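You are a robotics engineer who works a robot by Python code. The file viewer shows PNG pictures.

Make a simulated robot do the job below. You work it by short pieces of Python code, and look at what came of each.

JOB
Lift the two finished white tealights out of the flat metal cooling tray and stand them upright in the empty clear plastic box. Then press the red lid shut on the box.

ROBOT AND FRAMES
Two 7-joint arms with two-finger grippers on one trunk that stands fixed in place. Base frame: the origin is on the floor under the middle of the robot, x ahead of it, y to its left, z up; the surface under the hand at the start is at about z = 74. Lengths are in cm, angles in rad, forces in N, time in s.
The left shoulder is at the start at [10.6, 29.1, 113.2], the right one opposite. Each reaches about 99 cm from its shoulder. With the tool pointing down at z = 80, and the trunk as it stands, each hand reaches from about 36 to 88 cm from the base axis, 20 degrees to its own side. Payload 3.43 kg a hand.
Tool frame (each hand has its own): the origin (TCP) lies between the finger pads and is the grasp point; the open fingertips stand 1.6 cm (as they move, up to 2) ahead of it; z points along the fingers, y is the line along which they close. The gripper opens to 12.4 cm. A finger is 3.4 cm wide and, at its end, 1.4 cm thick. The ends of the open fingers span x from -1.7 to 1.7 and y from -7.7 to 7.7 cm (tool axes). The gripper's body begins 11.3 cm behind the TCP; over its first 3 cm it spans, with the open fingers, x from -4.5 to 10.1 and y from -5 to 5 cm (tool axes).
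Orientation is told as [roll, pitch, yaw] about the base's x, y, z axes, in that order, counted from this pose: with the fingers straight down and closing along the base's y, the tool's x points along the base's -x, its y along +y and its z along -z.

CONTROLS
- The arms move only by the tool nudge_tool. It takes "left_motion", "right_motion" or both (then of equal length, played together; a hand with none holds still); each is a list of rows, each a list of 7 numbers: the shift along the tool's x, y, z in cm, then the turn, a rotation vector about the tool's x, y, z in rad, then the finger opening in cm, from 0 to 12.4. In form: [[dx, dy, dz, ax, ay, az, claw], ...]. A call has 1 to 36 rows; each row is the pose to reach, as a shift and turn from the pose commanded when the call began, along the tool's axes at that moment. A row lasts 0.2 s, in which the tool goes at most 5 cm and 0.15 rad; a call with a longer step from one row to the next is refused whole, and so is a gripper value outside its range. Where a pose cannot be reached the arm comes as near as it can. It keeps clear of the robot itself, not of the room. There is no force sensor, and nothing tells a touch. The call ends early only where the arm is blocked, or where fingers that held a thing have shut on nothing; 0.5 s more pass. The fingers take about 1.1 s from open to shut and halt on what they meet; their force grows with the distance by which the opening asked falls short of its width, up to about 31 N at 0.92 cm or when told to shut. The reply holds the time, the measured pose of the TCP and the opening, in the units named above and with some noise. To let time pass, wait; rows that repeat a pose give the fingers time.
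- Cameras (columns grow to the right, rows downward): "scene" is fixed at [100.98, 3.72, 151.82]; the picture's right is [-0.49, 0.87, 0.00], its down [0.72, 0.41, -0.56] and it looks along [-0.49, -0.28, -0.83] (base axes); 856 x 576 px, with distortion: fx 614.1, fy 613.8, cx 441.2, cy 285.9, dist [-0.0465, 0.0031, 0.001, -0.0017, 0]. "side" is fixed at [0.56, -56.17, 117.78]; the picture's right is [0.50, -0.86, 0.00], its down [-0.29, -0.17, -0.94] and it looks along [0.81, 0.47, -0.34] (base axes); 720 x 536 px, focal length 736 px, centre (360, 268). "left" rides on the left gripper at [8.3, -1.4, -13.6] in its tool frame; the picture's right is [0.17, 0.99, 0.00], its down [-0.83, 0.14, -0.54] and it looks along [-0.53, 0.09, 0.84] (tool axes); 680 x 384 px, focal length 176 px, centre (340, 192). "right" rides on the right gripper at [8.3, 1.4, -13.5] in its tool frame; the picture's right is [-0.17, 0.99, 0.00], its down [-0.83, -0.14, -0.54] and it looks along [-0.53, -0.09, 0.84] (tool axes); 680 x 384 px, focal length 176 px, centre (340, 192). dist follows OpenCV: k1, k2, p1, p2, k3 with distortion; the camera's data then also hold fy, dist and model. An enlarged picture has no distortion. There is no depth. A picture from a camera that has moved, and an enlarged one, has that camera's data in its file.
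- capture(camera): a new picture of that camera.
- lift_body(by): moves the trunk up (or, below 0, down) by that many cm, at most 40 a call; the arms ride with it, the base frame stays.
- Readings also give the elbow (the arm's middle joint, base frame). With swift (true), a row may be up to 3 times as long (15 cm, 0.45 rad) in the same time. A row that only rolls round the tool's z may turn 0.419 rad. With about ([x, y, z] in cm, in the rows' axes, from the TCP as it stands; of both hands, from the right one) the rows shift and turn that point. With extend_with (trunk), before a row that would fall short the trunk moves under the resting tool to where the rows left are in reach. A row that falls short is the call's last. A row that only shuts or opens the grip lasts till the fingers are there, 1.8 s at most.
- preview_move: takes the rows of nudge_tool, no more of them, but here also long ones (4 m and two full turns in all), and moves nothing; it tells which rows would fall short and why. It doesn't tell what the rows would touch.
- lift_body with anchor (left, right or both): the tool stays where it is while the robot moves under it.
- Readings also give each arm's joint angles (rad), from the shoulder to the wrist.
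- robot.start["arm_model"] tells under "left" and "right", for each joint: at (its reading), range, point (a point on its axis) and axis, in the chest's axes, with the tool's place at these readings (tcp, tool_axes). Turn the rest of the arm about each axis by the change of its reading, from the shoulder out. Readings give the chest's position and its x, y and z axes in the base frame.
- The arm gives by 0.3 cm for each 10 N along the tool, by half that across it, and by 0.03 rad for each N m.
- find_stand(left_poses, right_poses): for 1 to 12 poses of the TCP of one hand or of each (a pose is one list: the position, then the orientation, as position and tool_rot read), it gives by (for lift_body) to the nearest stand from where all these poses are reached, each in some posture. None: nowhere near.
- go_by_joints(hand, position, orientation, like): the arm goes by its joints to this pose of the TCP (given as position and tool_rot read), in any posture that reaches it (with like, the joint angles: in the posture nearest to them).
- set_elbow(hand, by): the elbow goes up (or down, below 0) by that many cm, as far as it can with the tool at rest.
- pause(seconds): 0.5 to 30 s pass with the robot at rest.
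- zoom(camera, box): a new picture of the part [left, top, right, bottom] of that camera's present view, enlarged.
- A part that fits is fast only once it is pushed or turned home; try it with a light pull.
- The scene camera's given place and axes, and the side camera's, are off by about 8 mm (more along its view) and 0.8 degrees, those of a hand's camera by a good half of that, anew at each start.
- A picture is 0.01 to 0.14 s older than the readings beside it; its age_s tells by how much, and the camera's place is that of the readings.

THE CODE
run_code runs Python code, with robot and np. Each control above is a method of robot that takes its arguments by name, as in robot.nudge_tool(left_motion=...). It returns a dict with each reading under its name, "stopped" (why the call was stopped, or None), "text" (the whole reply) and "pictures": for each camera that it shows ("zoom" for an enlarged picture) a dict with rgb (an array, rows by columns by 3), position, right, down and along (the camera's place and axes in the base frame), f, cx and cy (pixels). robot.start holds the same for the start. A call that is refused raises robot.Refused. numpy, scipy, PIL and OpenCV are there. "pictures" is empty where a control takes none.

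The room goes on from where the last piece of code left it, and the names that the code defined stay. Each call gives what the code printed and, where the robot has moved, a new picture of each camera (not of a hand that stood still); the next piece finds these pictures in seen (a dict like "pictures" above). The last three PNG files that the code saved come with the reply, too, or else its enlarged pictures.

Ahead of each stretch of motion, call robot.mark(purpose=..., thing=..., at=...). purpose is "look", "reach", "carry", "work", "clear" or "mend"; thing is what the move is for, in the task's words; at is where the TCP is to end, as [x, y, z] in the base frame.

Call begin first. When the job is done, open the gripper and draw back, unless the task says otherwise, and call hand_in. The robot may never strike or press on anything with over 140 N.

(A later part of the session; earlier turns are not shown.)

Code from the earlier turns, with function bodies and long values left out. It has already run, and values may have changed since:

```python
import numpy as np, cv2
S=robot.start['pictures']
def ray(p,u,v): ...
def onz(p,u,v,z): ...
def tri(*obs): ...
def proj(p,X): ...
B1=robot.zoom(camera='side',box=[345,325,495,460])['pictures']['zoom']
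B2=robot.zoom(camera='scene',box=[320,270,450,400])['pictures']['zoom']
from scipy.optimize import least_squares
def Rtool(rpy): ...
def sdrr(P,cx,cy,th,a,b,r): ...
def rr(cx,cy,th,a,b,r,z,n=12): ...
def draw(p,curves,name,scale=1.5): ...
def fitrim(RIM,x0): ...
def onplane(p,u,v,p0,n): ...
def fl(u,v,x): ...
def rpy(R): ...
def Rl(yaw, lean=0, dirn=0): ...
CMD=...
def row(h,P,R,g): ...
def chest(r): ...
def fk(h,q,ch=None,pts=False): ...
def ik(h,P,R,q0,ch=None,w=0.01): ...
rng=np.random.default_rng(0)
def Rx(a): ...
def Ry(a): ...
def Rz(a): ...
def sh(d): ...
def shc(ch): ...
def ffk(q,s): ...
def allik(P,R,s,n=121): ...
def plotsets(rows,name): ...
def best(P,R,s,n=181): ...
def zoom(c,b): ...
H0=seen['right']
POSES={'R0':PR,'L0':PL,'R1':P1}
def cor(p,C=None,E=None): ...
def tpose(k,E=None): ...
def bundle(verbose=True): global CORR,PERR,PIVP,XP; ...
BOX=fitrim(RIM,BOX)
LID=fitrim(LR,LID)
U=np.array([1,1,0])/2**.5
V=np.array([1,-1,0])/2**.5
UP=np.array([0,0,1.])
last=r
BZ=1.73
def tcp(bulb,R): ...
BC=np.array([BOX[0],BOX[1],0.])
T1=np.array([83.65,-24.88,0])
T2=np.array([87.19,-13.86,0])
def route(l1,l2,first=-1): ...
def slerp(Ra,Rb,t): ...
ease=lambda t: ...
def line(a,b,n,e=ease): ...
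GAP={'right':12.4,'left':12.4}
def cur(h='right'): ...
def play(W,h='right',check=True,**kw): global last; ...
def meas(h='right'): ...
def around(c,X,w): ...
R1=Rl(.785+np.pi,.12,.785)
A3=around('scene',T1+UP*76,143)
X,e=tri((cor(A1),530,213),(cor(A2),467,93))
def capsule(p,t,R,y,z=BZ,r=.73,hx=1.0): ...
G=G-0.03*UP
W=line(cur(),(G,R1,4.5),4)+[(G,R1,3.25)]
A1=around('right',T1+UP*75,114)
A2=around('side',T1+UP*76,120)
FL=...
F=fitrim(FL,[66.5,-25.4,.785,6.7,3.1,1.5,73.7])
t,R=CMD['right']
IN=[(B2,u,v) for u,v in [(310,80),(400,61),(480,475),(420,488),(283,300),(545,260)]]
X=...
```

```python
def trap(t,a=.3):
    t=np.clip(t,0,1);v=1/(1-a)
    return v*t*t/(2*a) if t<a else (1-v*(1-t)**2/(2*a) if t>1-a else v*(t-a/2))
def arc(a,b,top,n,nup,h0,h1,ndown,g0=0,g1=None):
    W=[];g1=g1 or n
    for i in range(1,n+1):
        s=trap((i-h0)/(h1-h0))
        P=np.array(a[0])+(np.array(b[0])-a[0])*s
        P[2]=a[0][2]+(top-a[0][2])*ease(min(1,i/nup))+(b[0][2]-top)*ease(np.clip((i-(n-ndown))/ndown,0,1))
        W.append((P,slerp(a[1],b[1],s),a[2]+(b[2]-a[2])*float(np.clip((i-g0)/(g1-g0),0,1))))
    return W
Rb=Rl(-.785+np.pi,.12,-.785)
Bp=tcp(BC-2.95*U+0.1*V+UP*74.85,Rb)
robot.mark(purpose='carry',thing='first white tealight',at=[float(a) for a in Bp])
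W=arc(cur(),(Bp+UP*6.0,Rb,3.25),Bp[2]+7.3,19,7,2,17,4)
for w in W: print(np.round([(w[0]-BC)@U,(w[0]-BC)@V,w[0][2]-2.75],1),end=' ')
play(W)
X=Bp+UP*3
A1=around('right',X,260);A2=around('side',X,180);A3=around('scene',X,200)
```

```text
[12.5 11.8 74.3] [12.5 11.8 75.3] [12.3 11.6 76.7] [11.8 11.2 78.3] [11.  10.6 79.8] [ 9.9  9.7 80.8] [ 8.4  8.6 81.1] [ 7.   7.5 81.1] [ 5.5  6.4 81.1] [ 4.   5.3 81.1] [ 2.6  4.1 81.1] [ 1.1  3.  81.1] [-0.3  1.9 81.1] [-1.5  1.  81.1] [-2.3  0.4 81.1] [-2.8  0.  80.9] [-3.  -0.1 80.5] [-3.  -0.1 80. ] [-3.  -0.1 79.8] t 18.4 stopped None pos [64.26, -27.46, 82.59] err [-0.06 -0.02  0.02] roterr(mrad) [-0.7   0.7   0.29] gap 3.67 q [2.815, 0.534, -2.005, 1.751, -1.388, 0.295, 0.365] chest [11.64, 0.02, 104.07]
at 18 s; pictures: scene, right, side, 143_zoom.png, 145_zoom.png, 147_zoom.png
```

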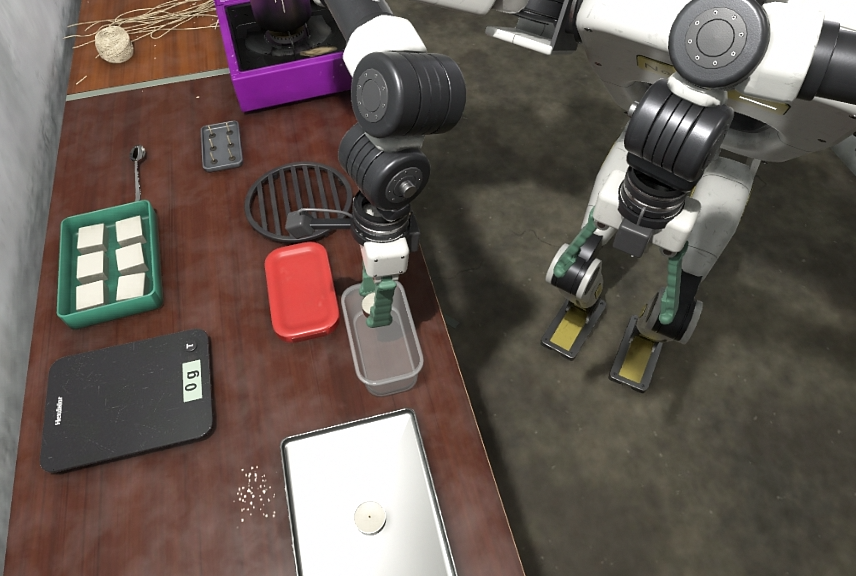

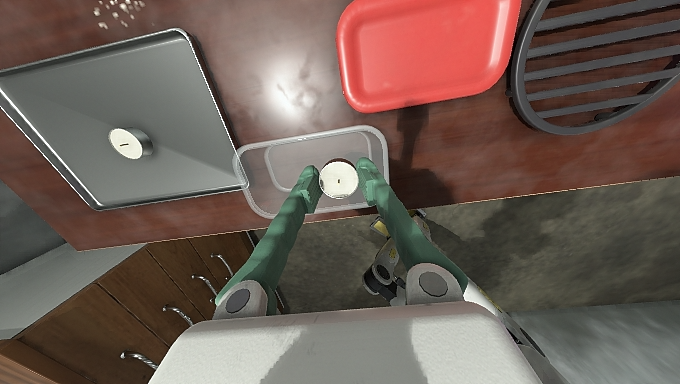

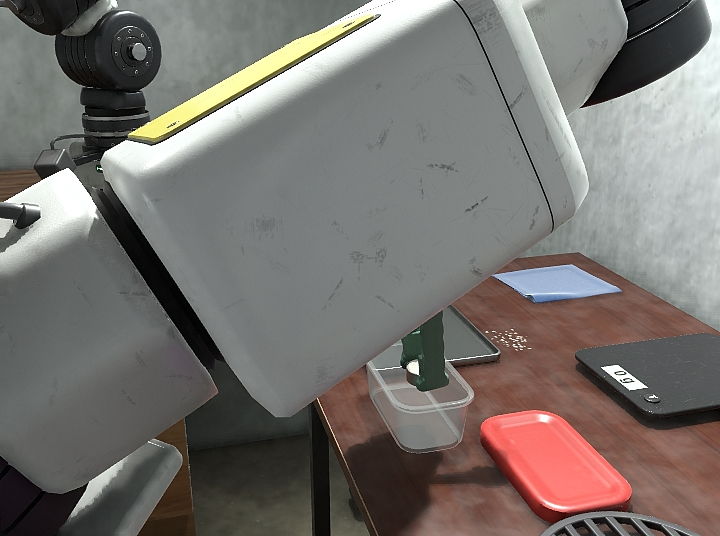

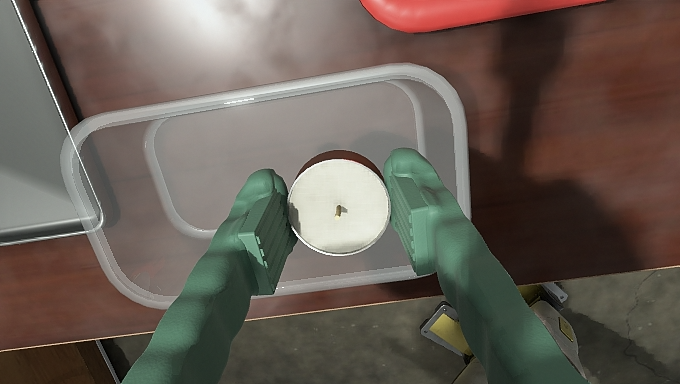

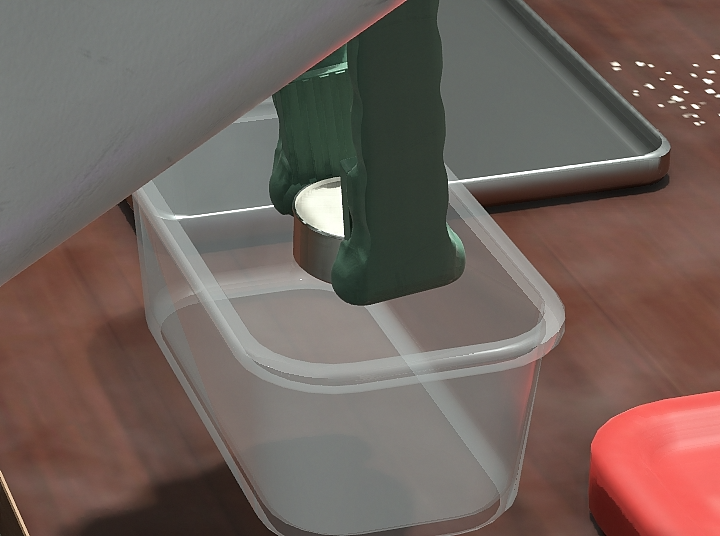

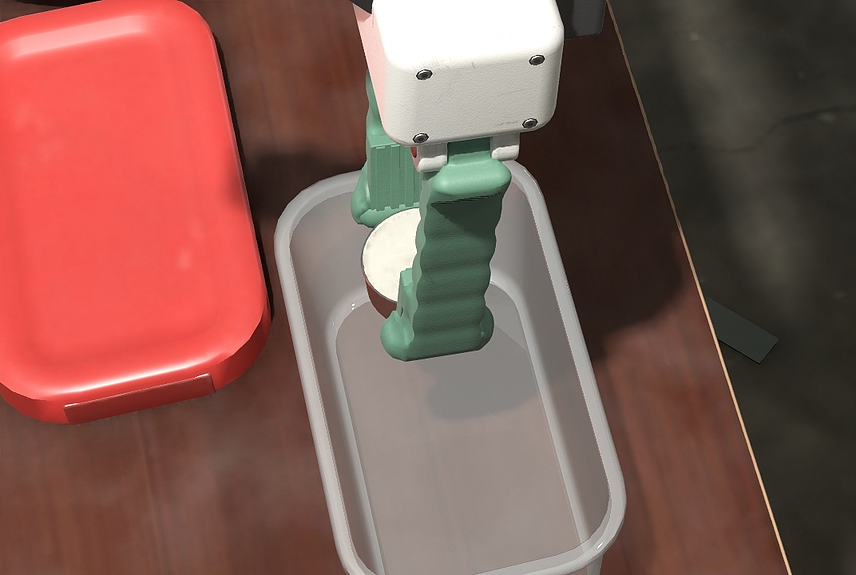

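```python
def atcmd(p,h='right'):
    # hand picture re-based on the commanded pose (readings are noisy)
    t,R=CMD[h];q=dict(p)
    q['position']=t+R@CAMT[0];q['right'],q['down'],q['along']=(R@CAMT[1]).T
    return q
t,R=POSES['R0'];p=S['right'];CAMT=(R.T@(p['position']-t),R.T@np.stack([p['right'],p['down'],p['along']],1));print(CAMT[0])
t,R=POSES['R1'];print(R.T@(H0['position']-t))
t,R=meas();print(R.T@(A1['position']-t));print(A1['position'],seen['right']['position'],atcmd(A1)['position'])
HB=A1
HR=[(A1,u,v) for u,v in [(60,165),(70,132),(100,114),(250,87),(400,63),(440,76),(463,110),(470,200),(150,308),(110,285),(80,225),(350,289)]]
s=least_squares(lambda x:np.concatenate([sdrr(onz(cor(p),u,v,BOX[6]-.05),*x[:5],BOX[5]) for p,u,v in HR]),BOX[:5]);print(s.x,np.degrees(s.x[2]),s.fun,BOX)
draw(A1,[rr(*BOX),rr(*F)],'b1.png')
HL=around('right',[64.3,-41.7,75],260)
draw(HL,[rr(*LID),rr(*LID[:6],73.47)],'b2.png')
```

```text
[  8.4    1.41 -13.43]
[  8.27   1.3  -13.5 ]
[  8.22   1.38 -13.47]
[ 67.93 -33.05  96.95] [ 67.93 -33.05  96.95] [ 68.09 -33.2   96.91]
[ 66.39 -25.25   0.78   8.18   4.57] 44.91343771285726 [-0.05 -0.05 -0.    0.05  0.02 -0.01 -0.02  0.02 -0.06  0.04  0.06  0.04] [ 66.48 -25.43   0.79   8.18   4.49   2.57  79.46]
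at 18 s; pictures: b1.png, b2.png
```

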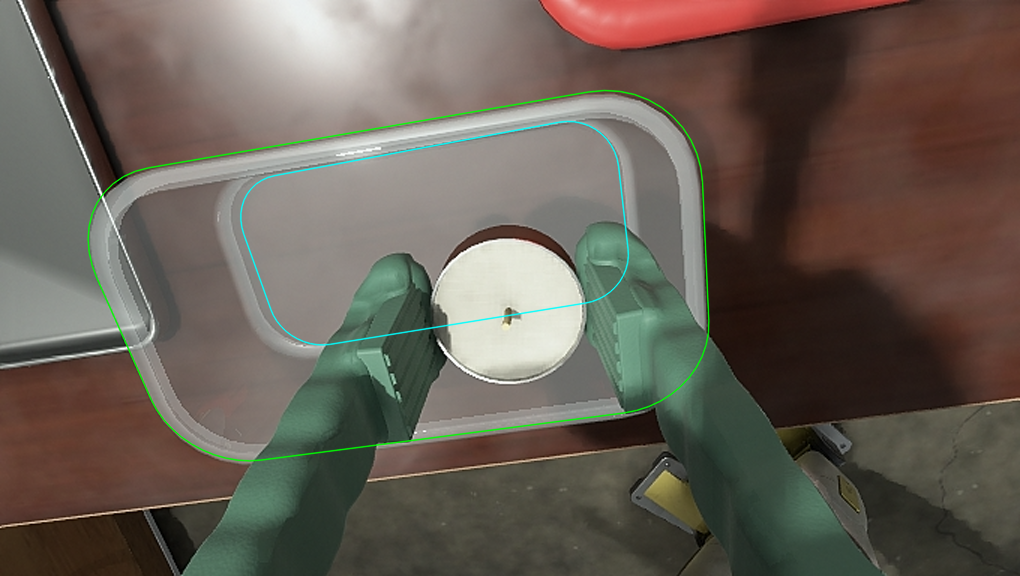

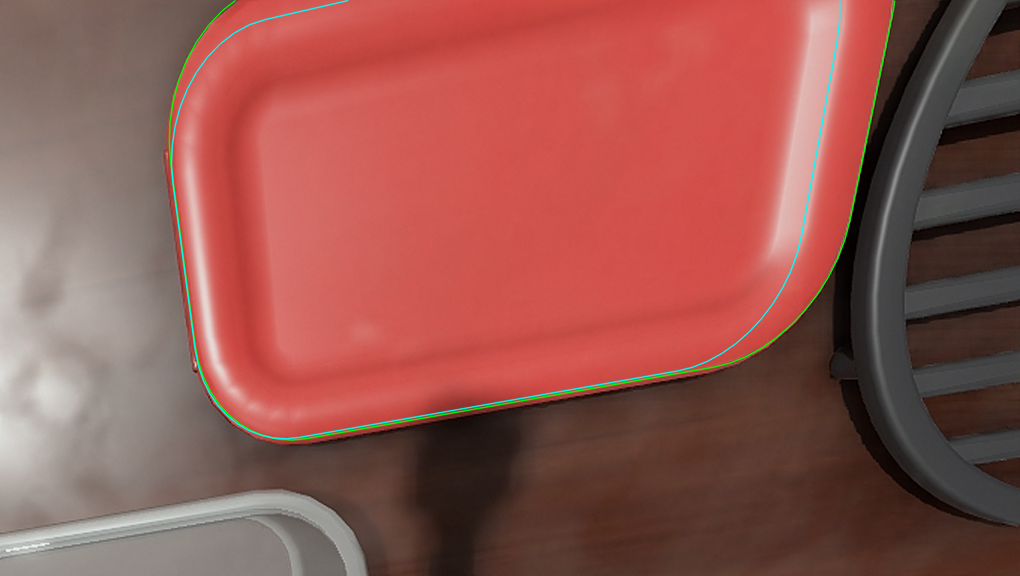

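```python
Bp=Bp+0.03*U
play(line(cur(),(Bp,Rb,3.25),7))
X=Bp
A1=around('right',X,260);A2=around('side',X,180);A3=around('scene',X,200)
draw(A2,[rr(*BOX),rr(*F)],'b1.png',1.2);draw(A3,[rr(*BOX),rr(*F)],'b2.png',1.2);draw(A1,[],'b3.png',1.2)
```

```text
t 20.0 stopped None pos [64.36, -27.49, 76.64] err [ 0.02 -0.07  0.07] roterr(mrad) [ 0.7  -0.7   0.53] gap 3.67 q [2.724, 0.536, -2.044, 1.77, -1.309, 0.199, 0.396] chest [11.78, 0.12, 103.9]
at 20 s; pictures: scene, right, side, b1.png, b2.png, b3.png
```

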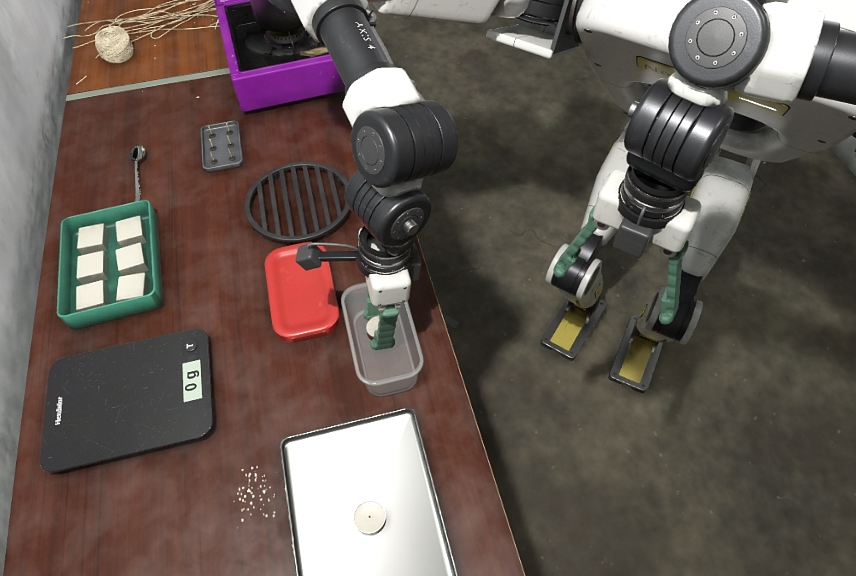

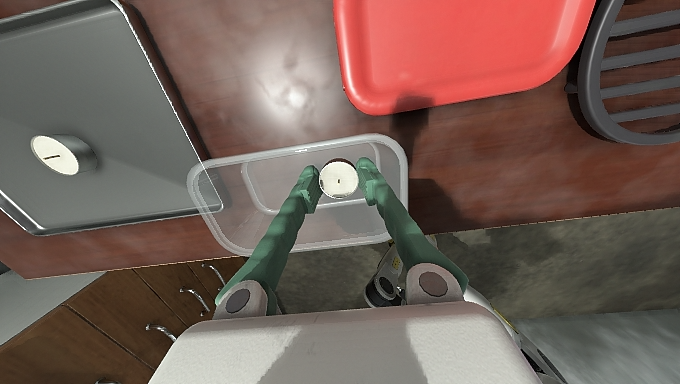

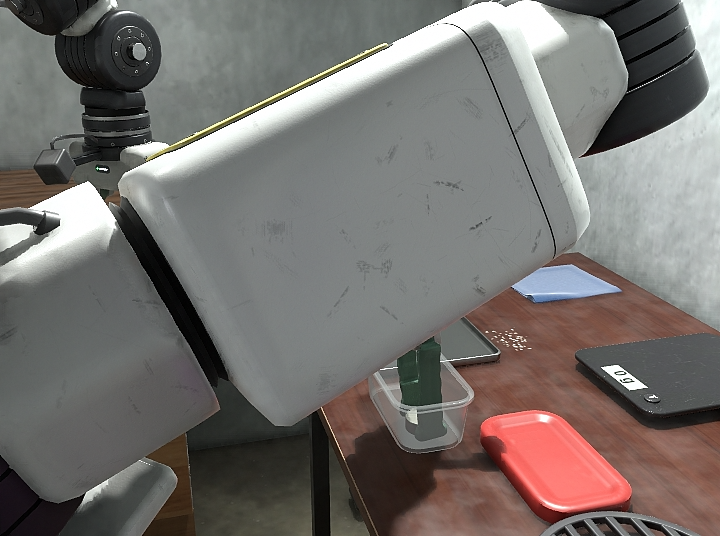

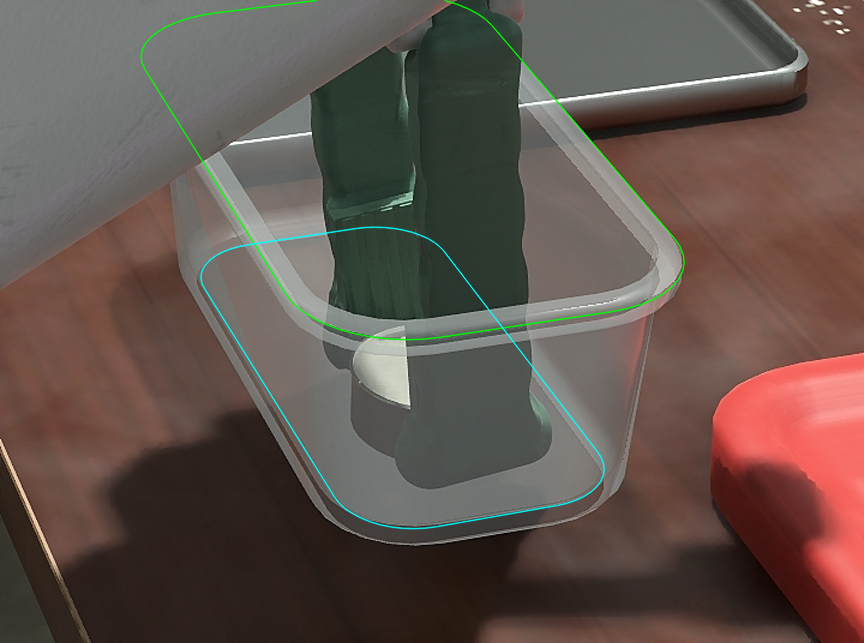

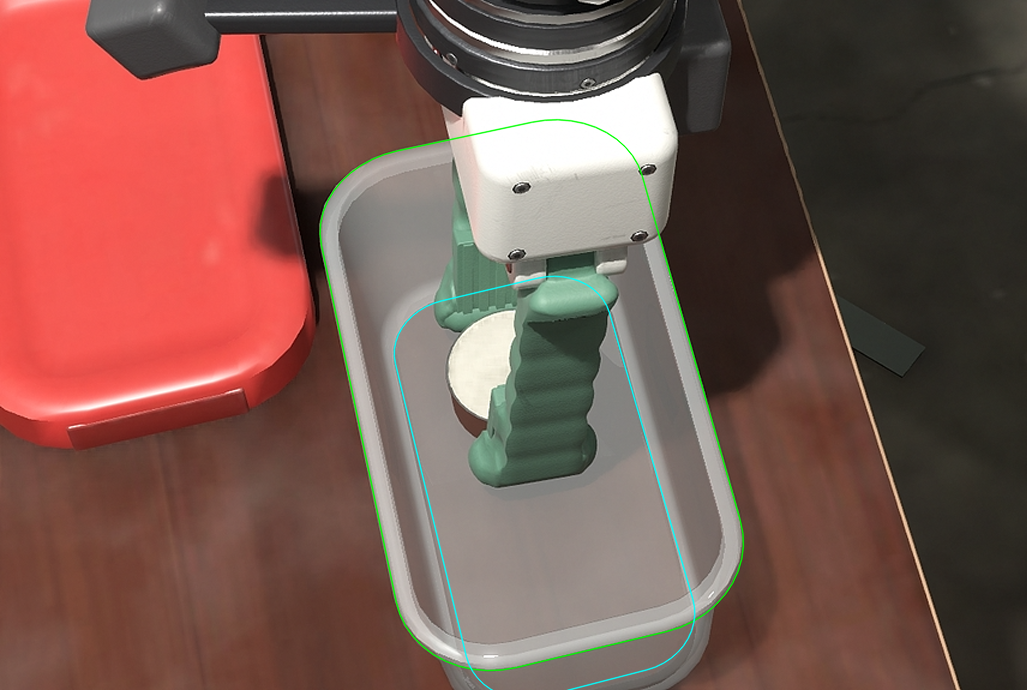

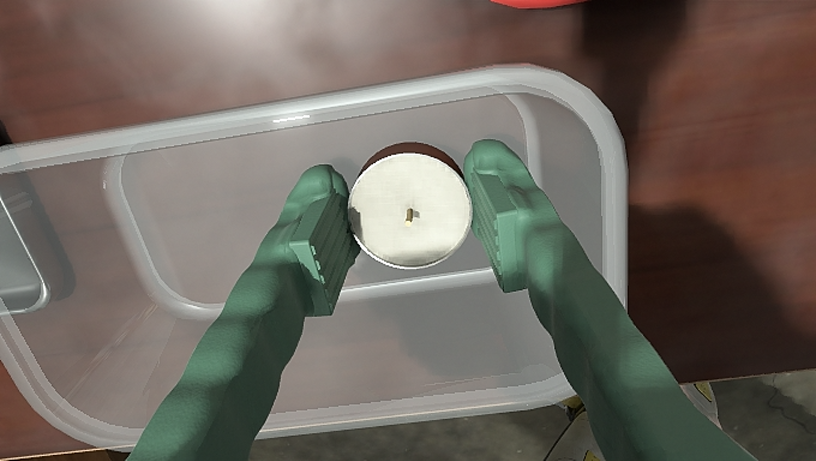

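```python
robot.mark(purpose='clear',thing='first white tealight',at=[float(a) for a in Bp+UP*7])
play([(Bp,Rb,4.2),(Bp,Rb,4.2)]+line((Bp,Rb,4.2),(Bp+UP*7,Rb,4.2),6))
Y2=.65;L2_=.225
R2=Rl(Y2+np.pi,L2_,Y2);G2=tcp(T2+UP*75.03,R2)
W=arc(cur(),(G2+UP*2.2,R2,5.2),Bp[2]+7.5,17,3,0,15,8,1,10)
print(robot.preview_move(right_motion=[row('right',*w) for w in W+line(W[-1],(G2-0.2*UP+[.2,.2,0],R2,5.2),4)])['text'])
for w in W: print(np.round([(w[0]-BC)@U,(w[0]-BC)@V,w[0][2]-2.65],1),end=' ')
```

```text
t 22.4 stopped None pos [64.25, -27.46, 83.6] err [-0.09 -0.04  0.03] roterr(mrad) [ 0.7  -0.7   0.53] gap 4.17 q [2.836, 0.531, -2.009, 1.747, -1.393, 0.314, 0.36] chest [11.74, -0.03, 103.94]
every row is in reach
[-2.7 -0.  81. ] [-1.8  0.2 81.3] [-0.5  0.5 81.4] [ 1.4  1.  81.4] [ 3.7  1.6 81.4] [ 6.1  2.2 81.4] [ 8.6  2.8 81.4] [11.   3.5 81.4] [13.4  4.1 81.4] [15.8  4.7 81.2] [18.2  5.3 80.7] [20.   5.8 79.8] [21.4  6.1 78.8] [22.2  6.3 77.9] [22.4  6.4 77. ] [22.4  6.4 76.5] [22.4  6.4 76.3]
at 22 s; pictures: scene, right, side
```

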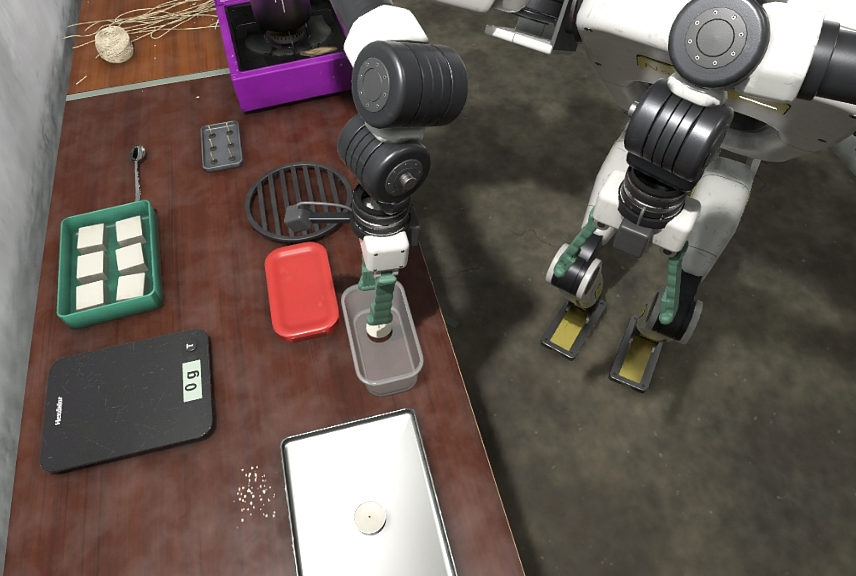

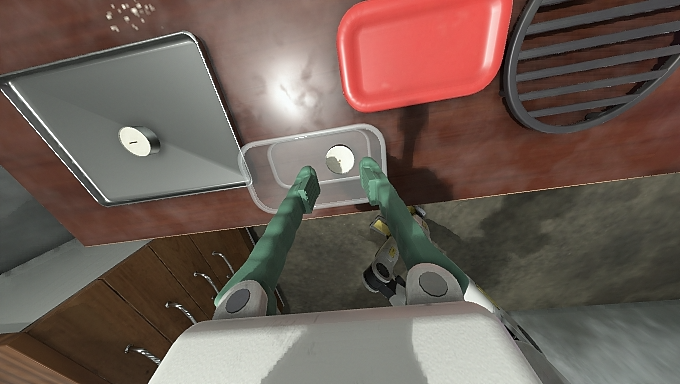

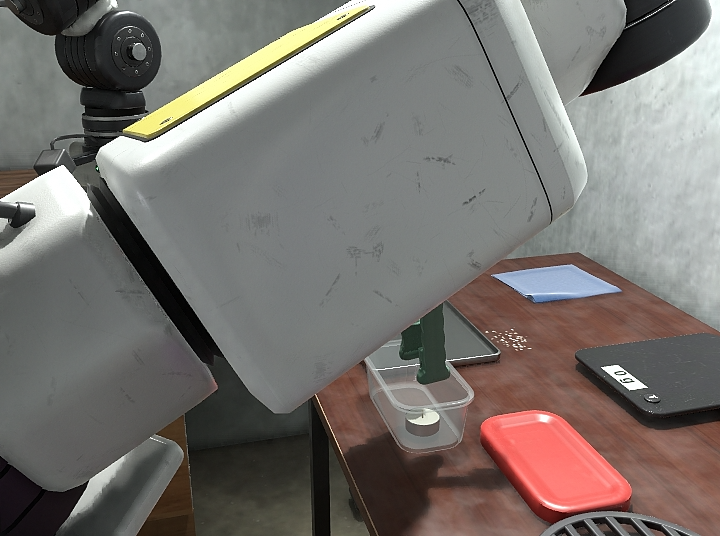

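```python
HB2=around('right',BC+UP*78,220)
robot.mark(purpose='reach',thing='second white tealight',at=[float(a) for a in G2])
play(W)
A1=around('right',T2+UP*76,114);A2=around('side',T2+UP*77,120);A3=around('scene',T2+UP*76,143)
t,R=meas()
for p,n in((A1,'b1.png'),(A2,'b2.png'),(A3,'b3.png')):
    draw(p,[capsule(p,t,R,3.35),capsule(p,t,R,-3.35),rr(*T2[:2],0,1.92,1.92,1.92,75.38),rr(*T2[:2],0,1.9,1.9,1.9,73.95)],n,1.2)
```

```text
t 26.6 stopped None pos [87.0, -14.14, 78.8] err [ 0.12 -0.05 -0.12] roterr(mrad) [0.51 4.16 3.26] gap 5.09 q [2.588, -0.07, -2.534, 0.639, -0.78, 0.89, -1.159] chest [11.74, -0.03, 104.03]
at 27 s; pictures: scene, right, side, b1.png, b2.png, b3.png
```

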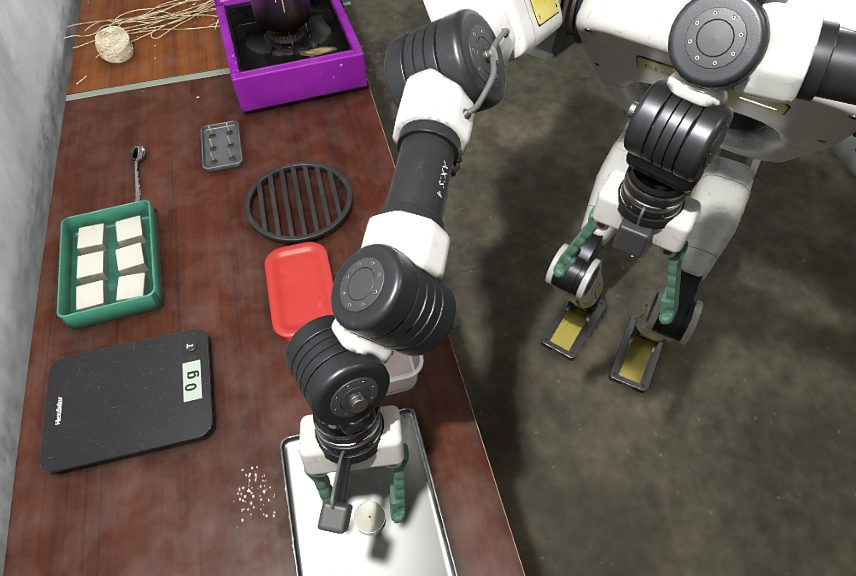

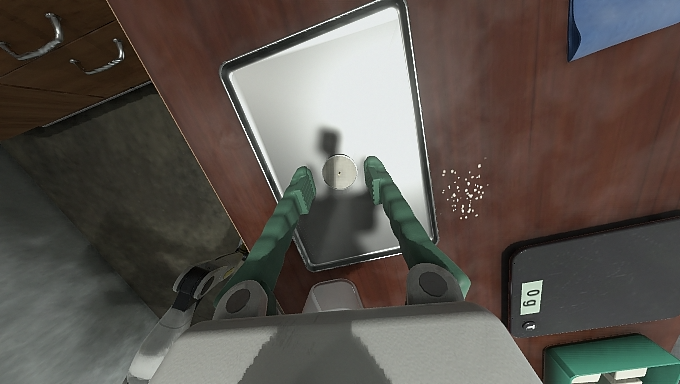

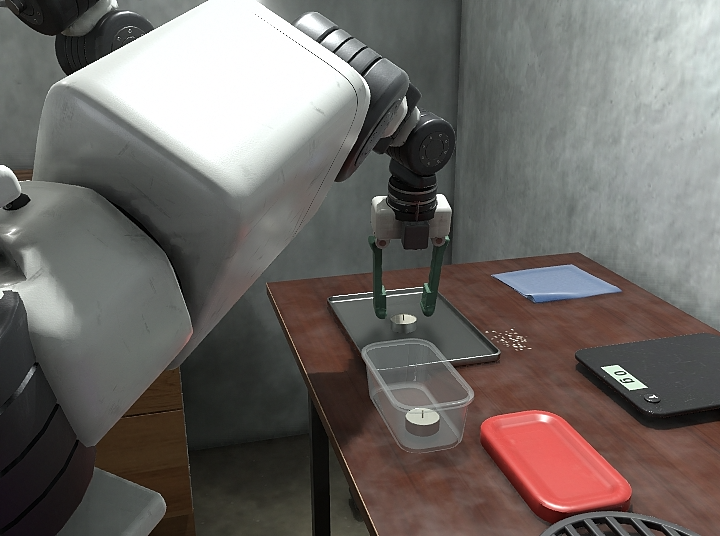

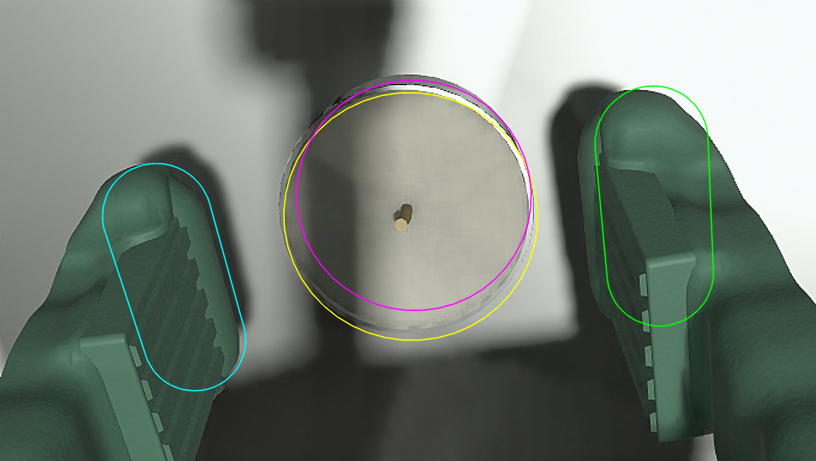

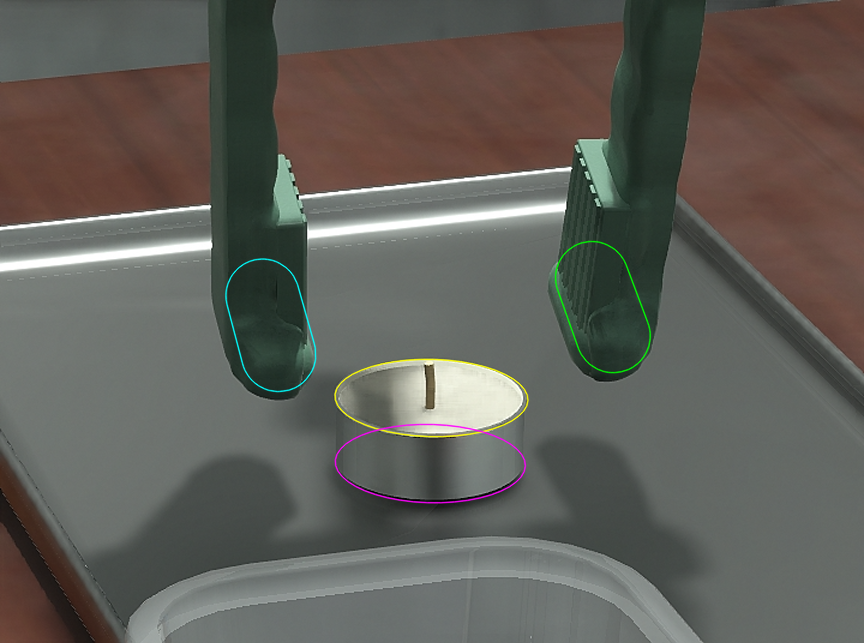

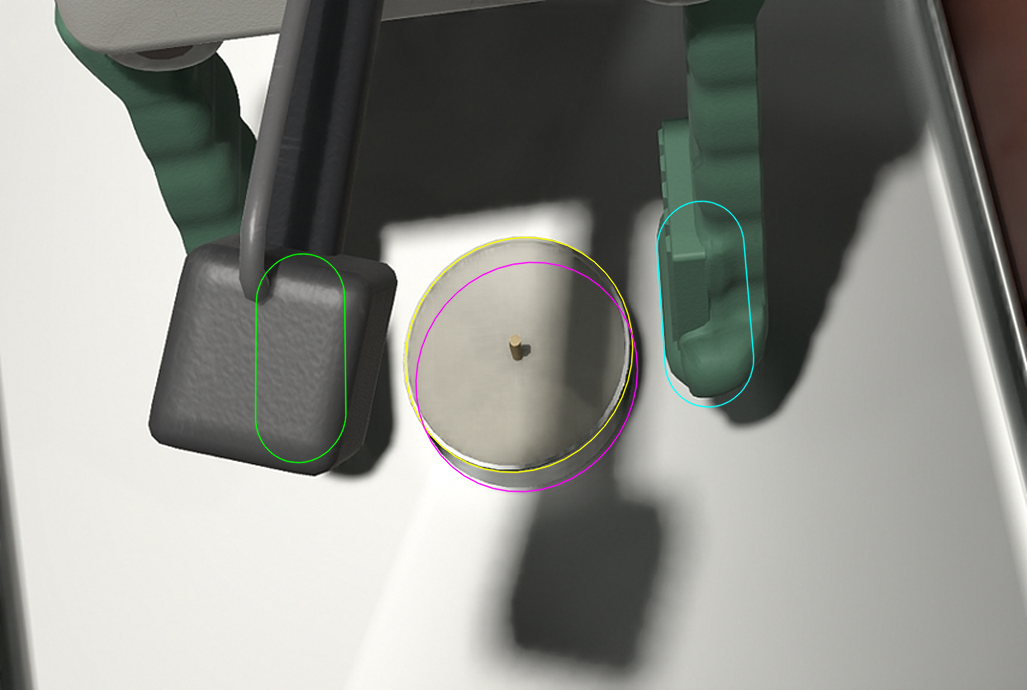

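```python
A4=around('side',BC-3*U+UP*76,120)
G2=CMD['right'][0]-1.97*UP
play(line(cur(),(G2,R2,5.2),4)+[(G2,R2,3.25)])
A1=around('right',T2+UP*75,114);A2=around('side',T2+UP*76,120)
```

```text
t 28.4 stopped None pos [86.95, -14.09, 76.96] err [0.07 0.   0.01] roterr(mrad) [0.51 4.16 3.26] gap 3.67 q [2.562, -0.065, -2.527, 0.641, -0.768, 0.862, -1.155] chest [11.73, -0.02, 104.03]
at 28 s; pictures: scene, right, side, 176_zoom.png, 180_zoom.png, 182_zoom.png
```

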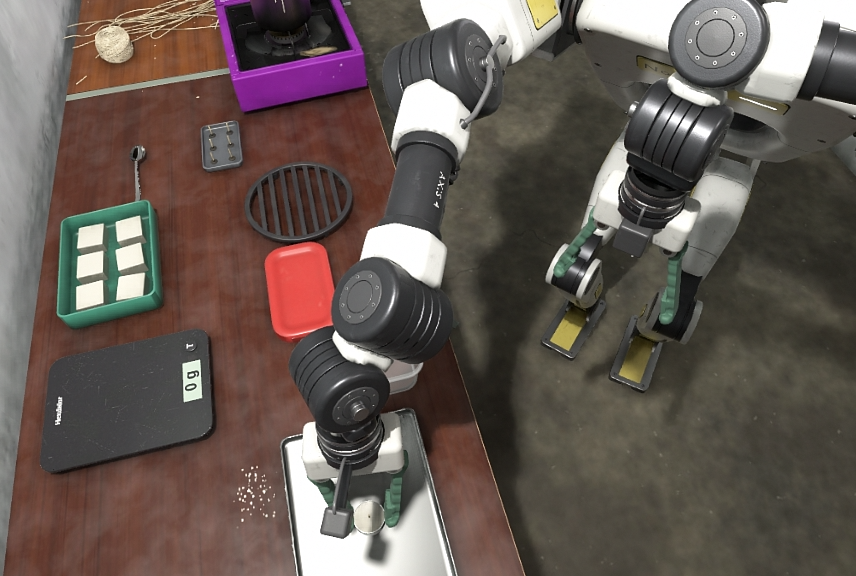

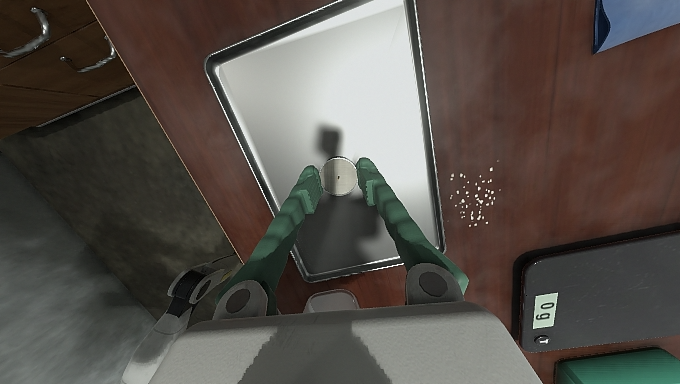

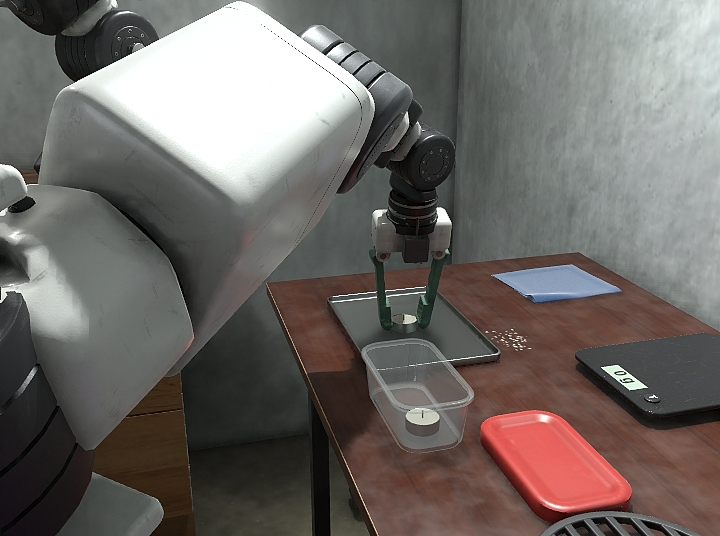

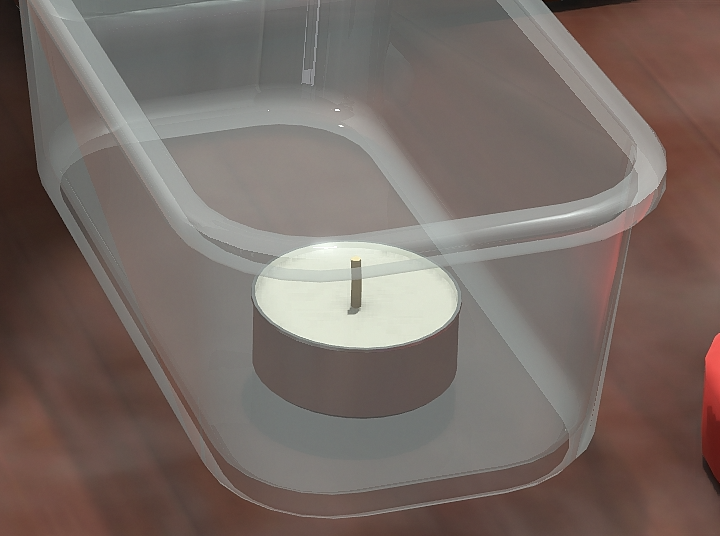

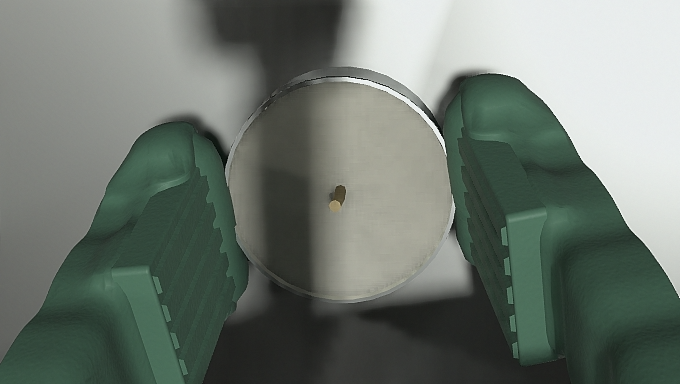

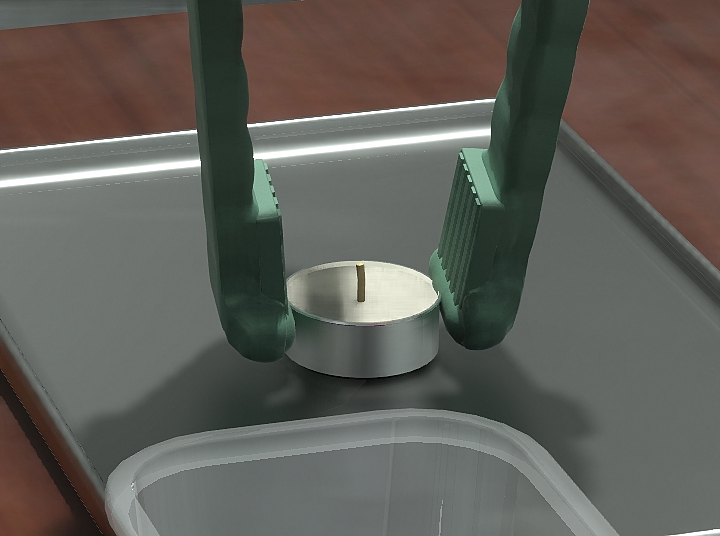

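```python
X=onplane(A4,356,306,BC-2.92*U,U);print('T1 in box',(X-BC)@U,(X-BC)@V,X[2])
Rb2=Rl(-.785+np.pi,L2_,-.785)
Bp2=tcp(BC+3.0*U+0.4*V+UP*75.0,Rb2)
robot.mark(purpose='carry',thing='second white tealight',at=[float(a) for a in Bp2])
W=arc(cur(),(Bp2+UP*6.0,Rb2,3.25),Bp2[2]+7.3,18,7,1,16,4)
for w in W: print(np.round([(w[0]-BC)@U,(w[0]-BC)@V,w[0][2]-2.85],1),end=' ')
play(W)
X=BC+UP*78
A1=around('right',X,240);A2=around('side',X,180);A3=around('scene',X,200)
t,R=meas();Tb=BC-2.92*U-0.05*V
for p,n in((A1,'b1.png'),(A2,'b2.png'),(A3,'b3.png')):
    draw(p,[capsule(p,t,R,2.62),capsule(p,t,R,-2.62),rr(*Tb[:2],0,1.92,1.92,1.92,75.25),rr(*BOX)],n,1.2)
```

```text
T1 in box -2.9199999999999884 -0.030576632025767575 75.16517880291627
[22.4  6.4 74.4] [22.2  6.3 75.4] [21.6  6.1 76.8] [20.6  5.8 78.4] [19.2  5.3 79.8] [17.4  4.7 80.8] [15.5  4.1 81.1] [13.6  3.5 81.1] [11.8  2.9 81.1] [ 9.9  2.3 81.1] [ 8.1  1.7 81.1] [ 6.3  1.1 81.1] [ 4.9  0.6 81.1] [ 3.8  0.3 81.1] [ 3.2  0.1 80.9] [ 3.   0.  80.5] [ 3.  0. 80.] [ 3.   0.  79.8] t 30.4 stopped stopped in row 8 (right hand): the held thing left the tool; the commanded pose is now the measured one pos [79.31, -17.77, 83.96] err [10.7   5.55  1.27] roterr(mrad) [ -2.76  -4.47 848.37] gap 3.3 q [2.721, 0.208, -2.046, 1.145, -1.237, 0.358, -0.681] chest [11.74, 0.02, 104.02]
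at 30 s; pictures: scene, right, side, b1.png, b2.png, b3.png
```

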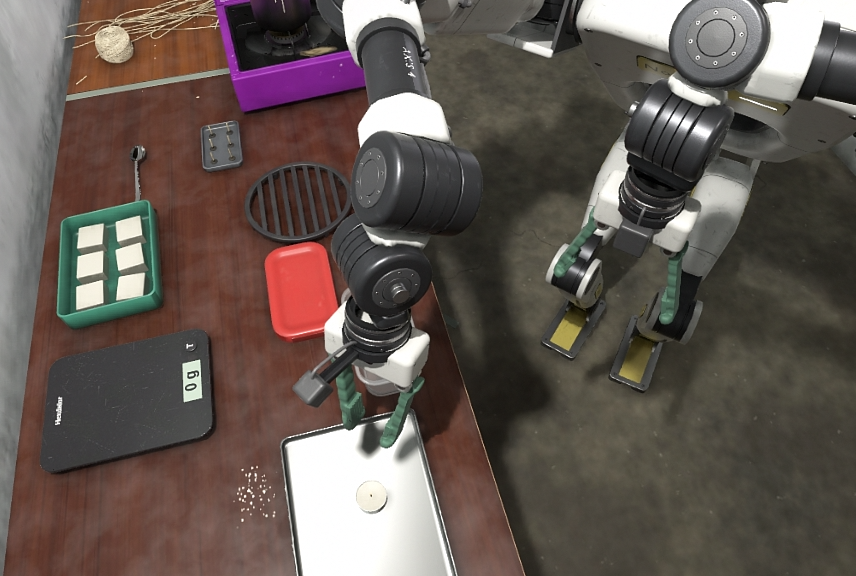

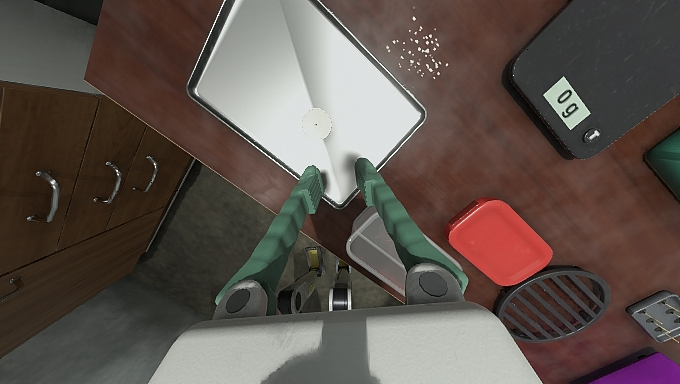

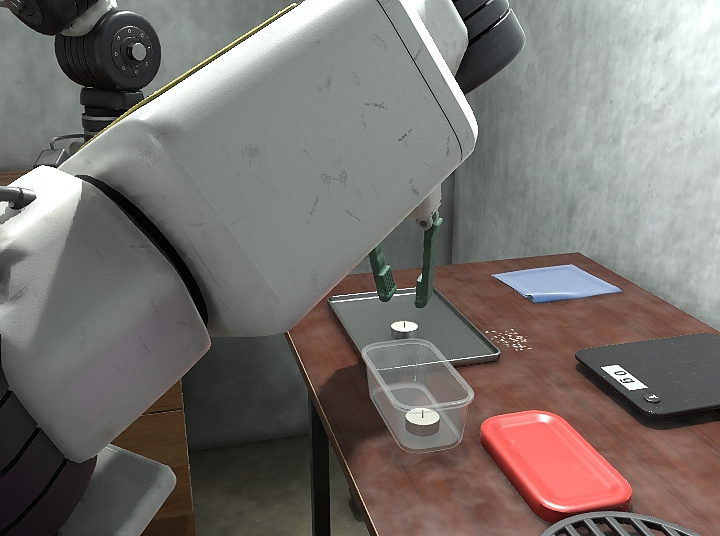

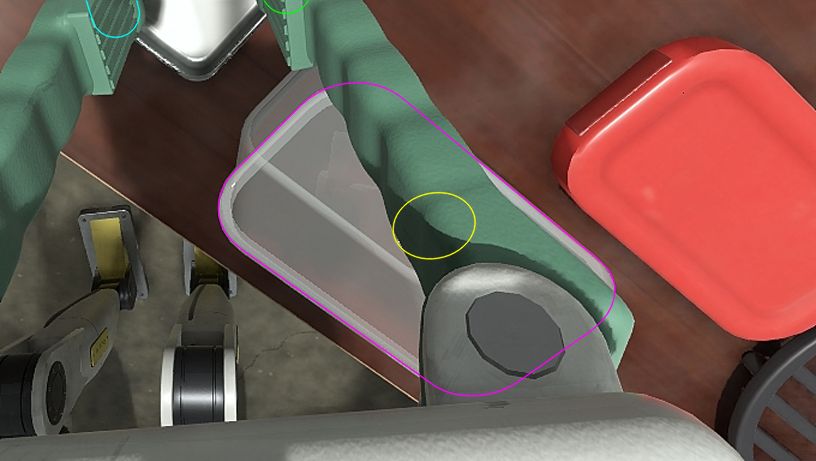

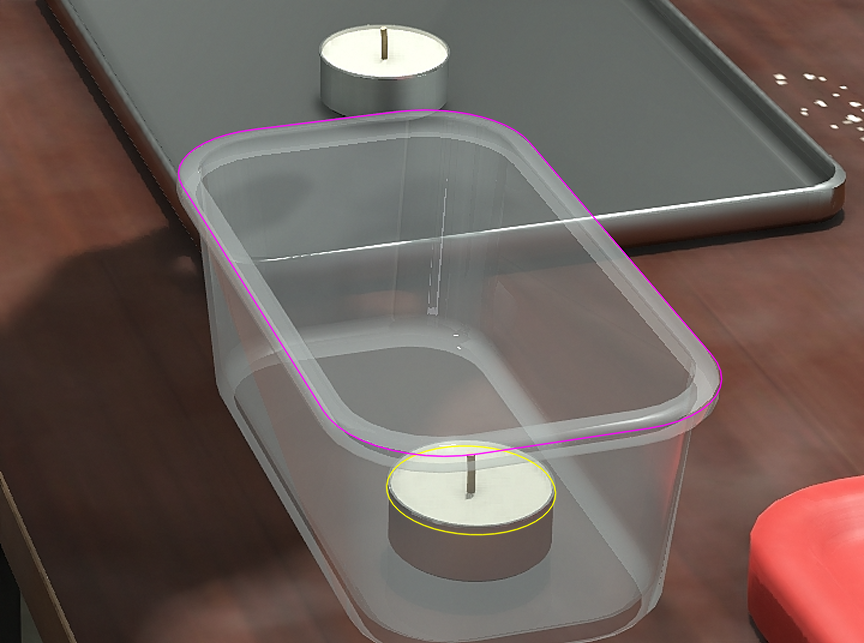

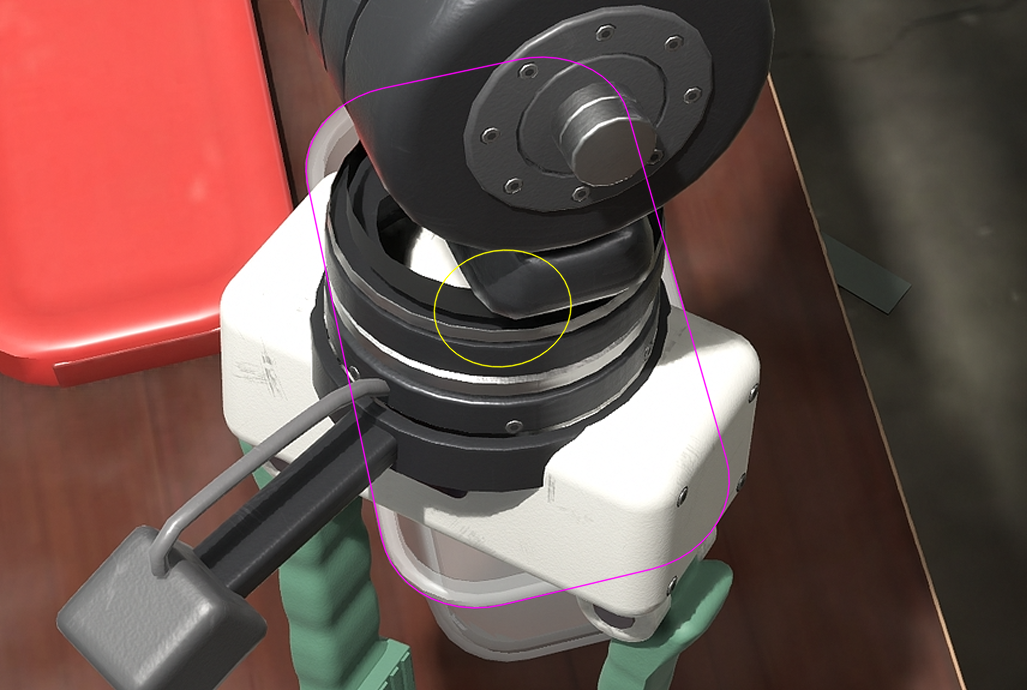

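```python
print(last['text'])
CMD['right']=list(meas());GAP['right']=3.3
X=np.array([85,-15.5,75.2])
A1=around('right',X,114);A2=around('side',X,120);A3=around('scene',X,143)
```

```text
time_s: 30.4
left_position: [51.32, 0.11, 89.69]
left_tool_rot: [0.001, 0.0, 0.0]
left_finger_gap: 12.42
left_joint angles: [2.885, 0.059, -1.684, 1.758, -1.379, 0.564, -2.993]
left_elbow: [45.27, 28.4, 123.8]
right_position: [79.31, -17.77, 83.96]
right_tool_rot: [0.001, 0.23, -3.078]
right_finger_gap: 3.3
right_joint angles: [2.721, 0.208, -2.046, 1.145, -1.237, 0.358, -0.681]
right_elbow: [48.71, -34.27, 116.95]
right joints allow a turn about the tool's z of: [3.665, -2.618]
trunk travel left (down, up): [-18.1, 41.0]
chest position: [11.74, 0.02, 104.02]
chest axes: [[0.7487, -0.0003, -0.663], [0.0, 1.0, -0.0004], [0.663, 0.0003, 0.7487]]
stopped in row 8 (right hand): the held thing left the tool; the commanded pose is now the measured one
at 30 s; pictures: 194_zoom.png, 196_zoom.png, 198_zoom.png
```

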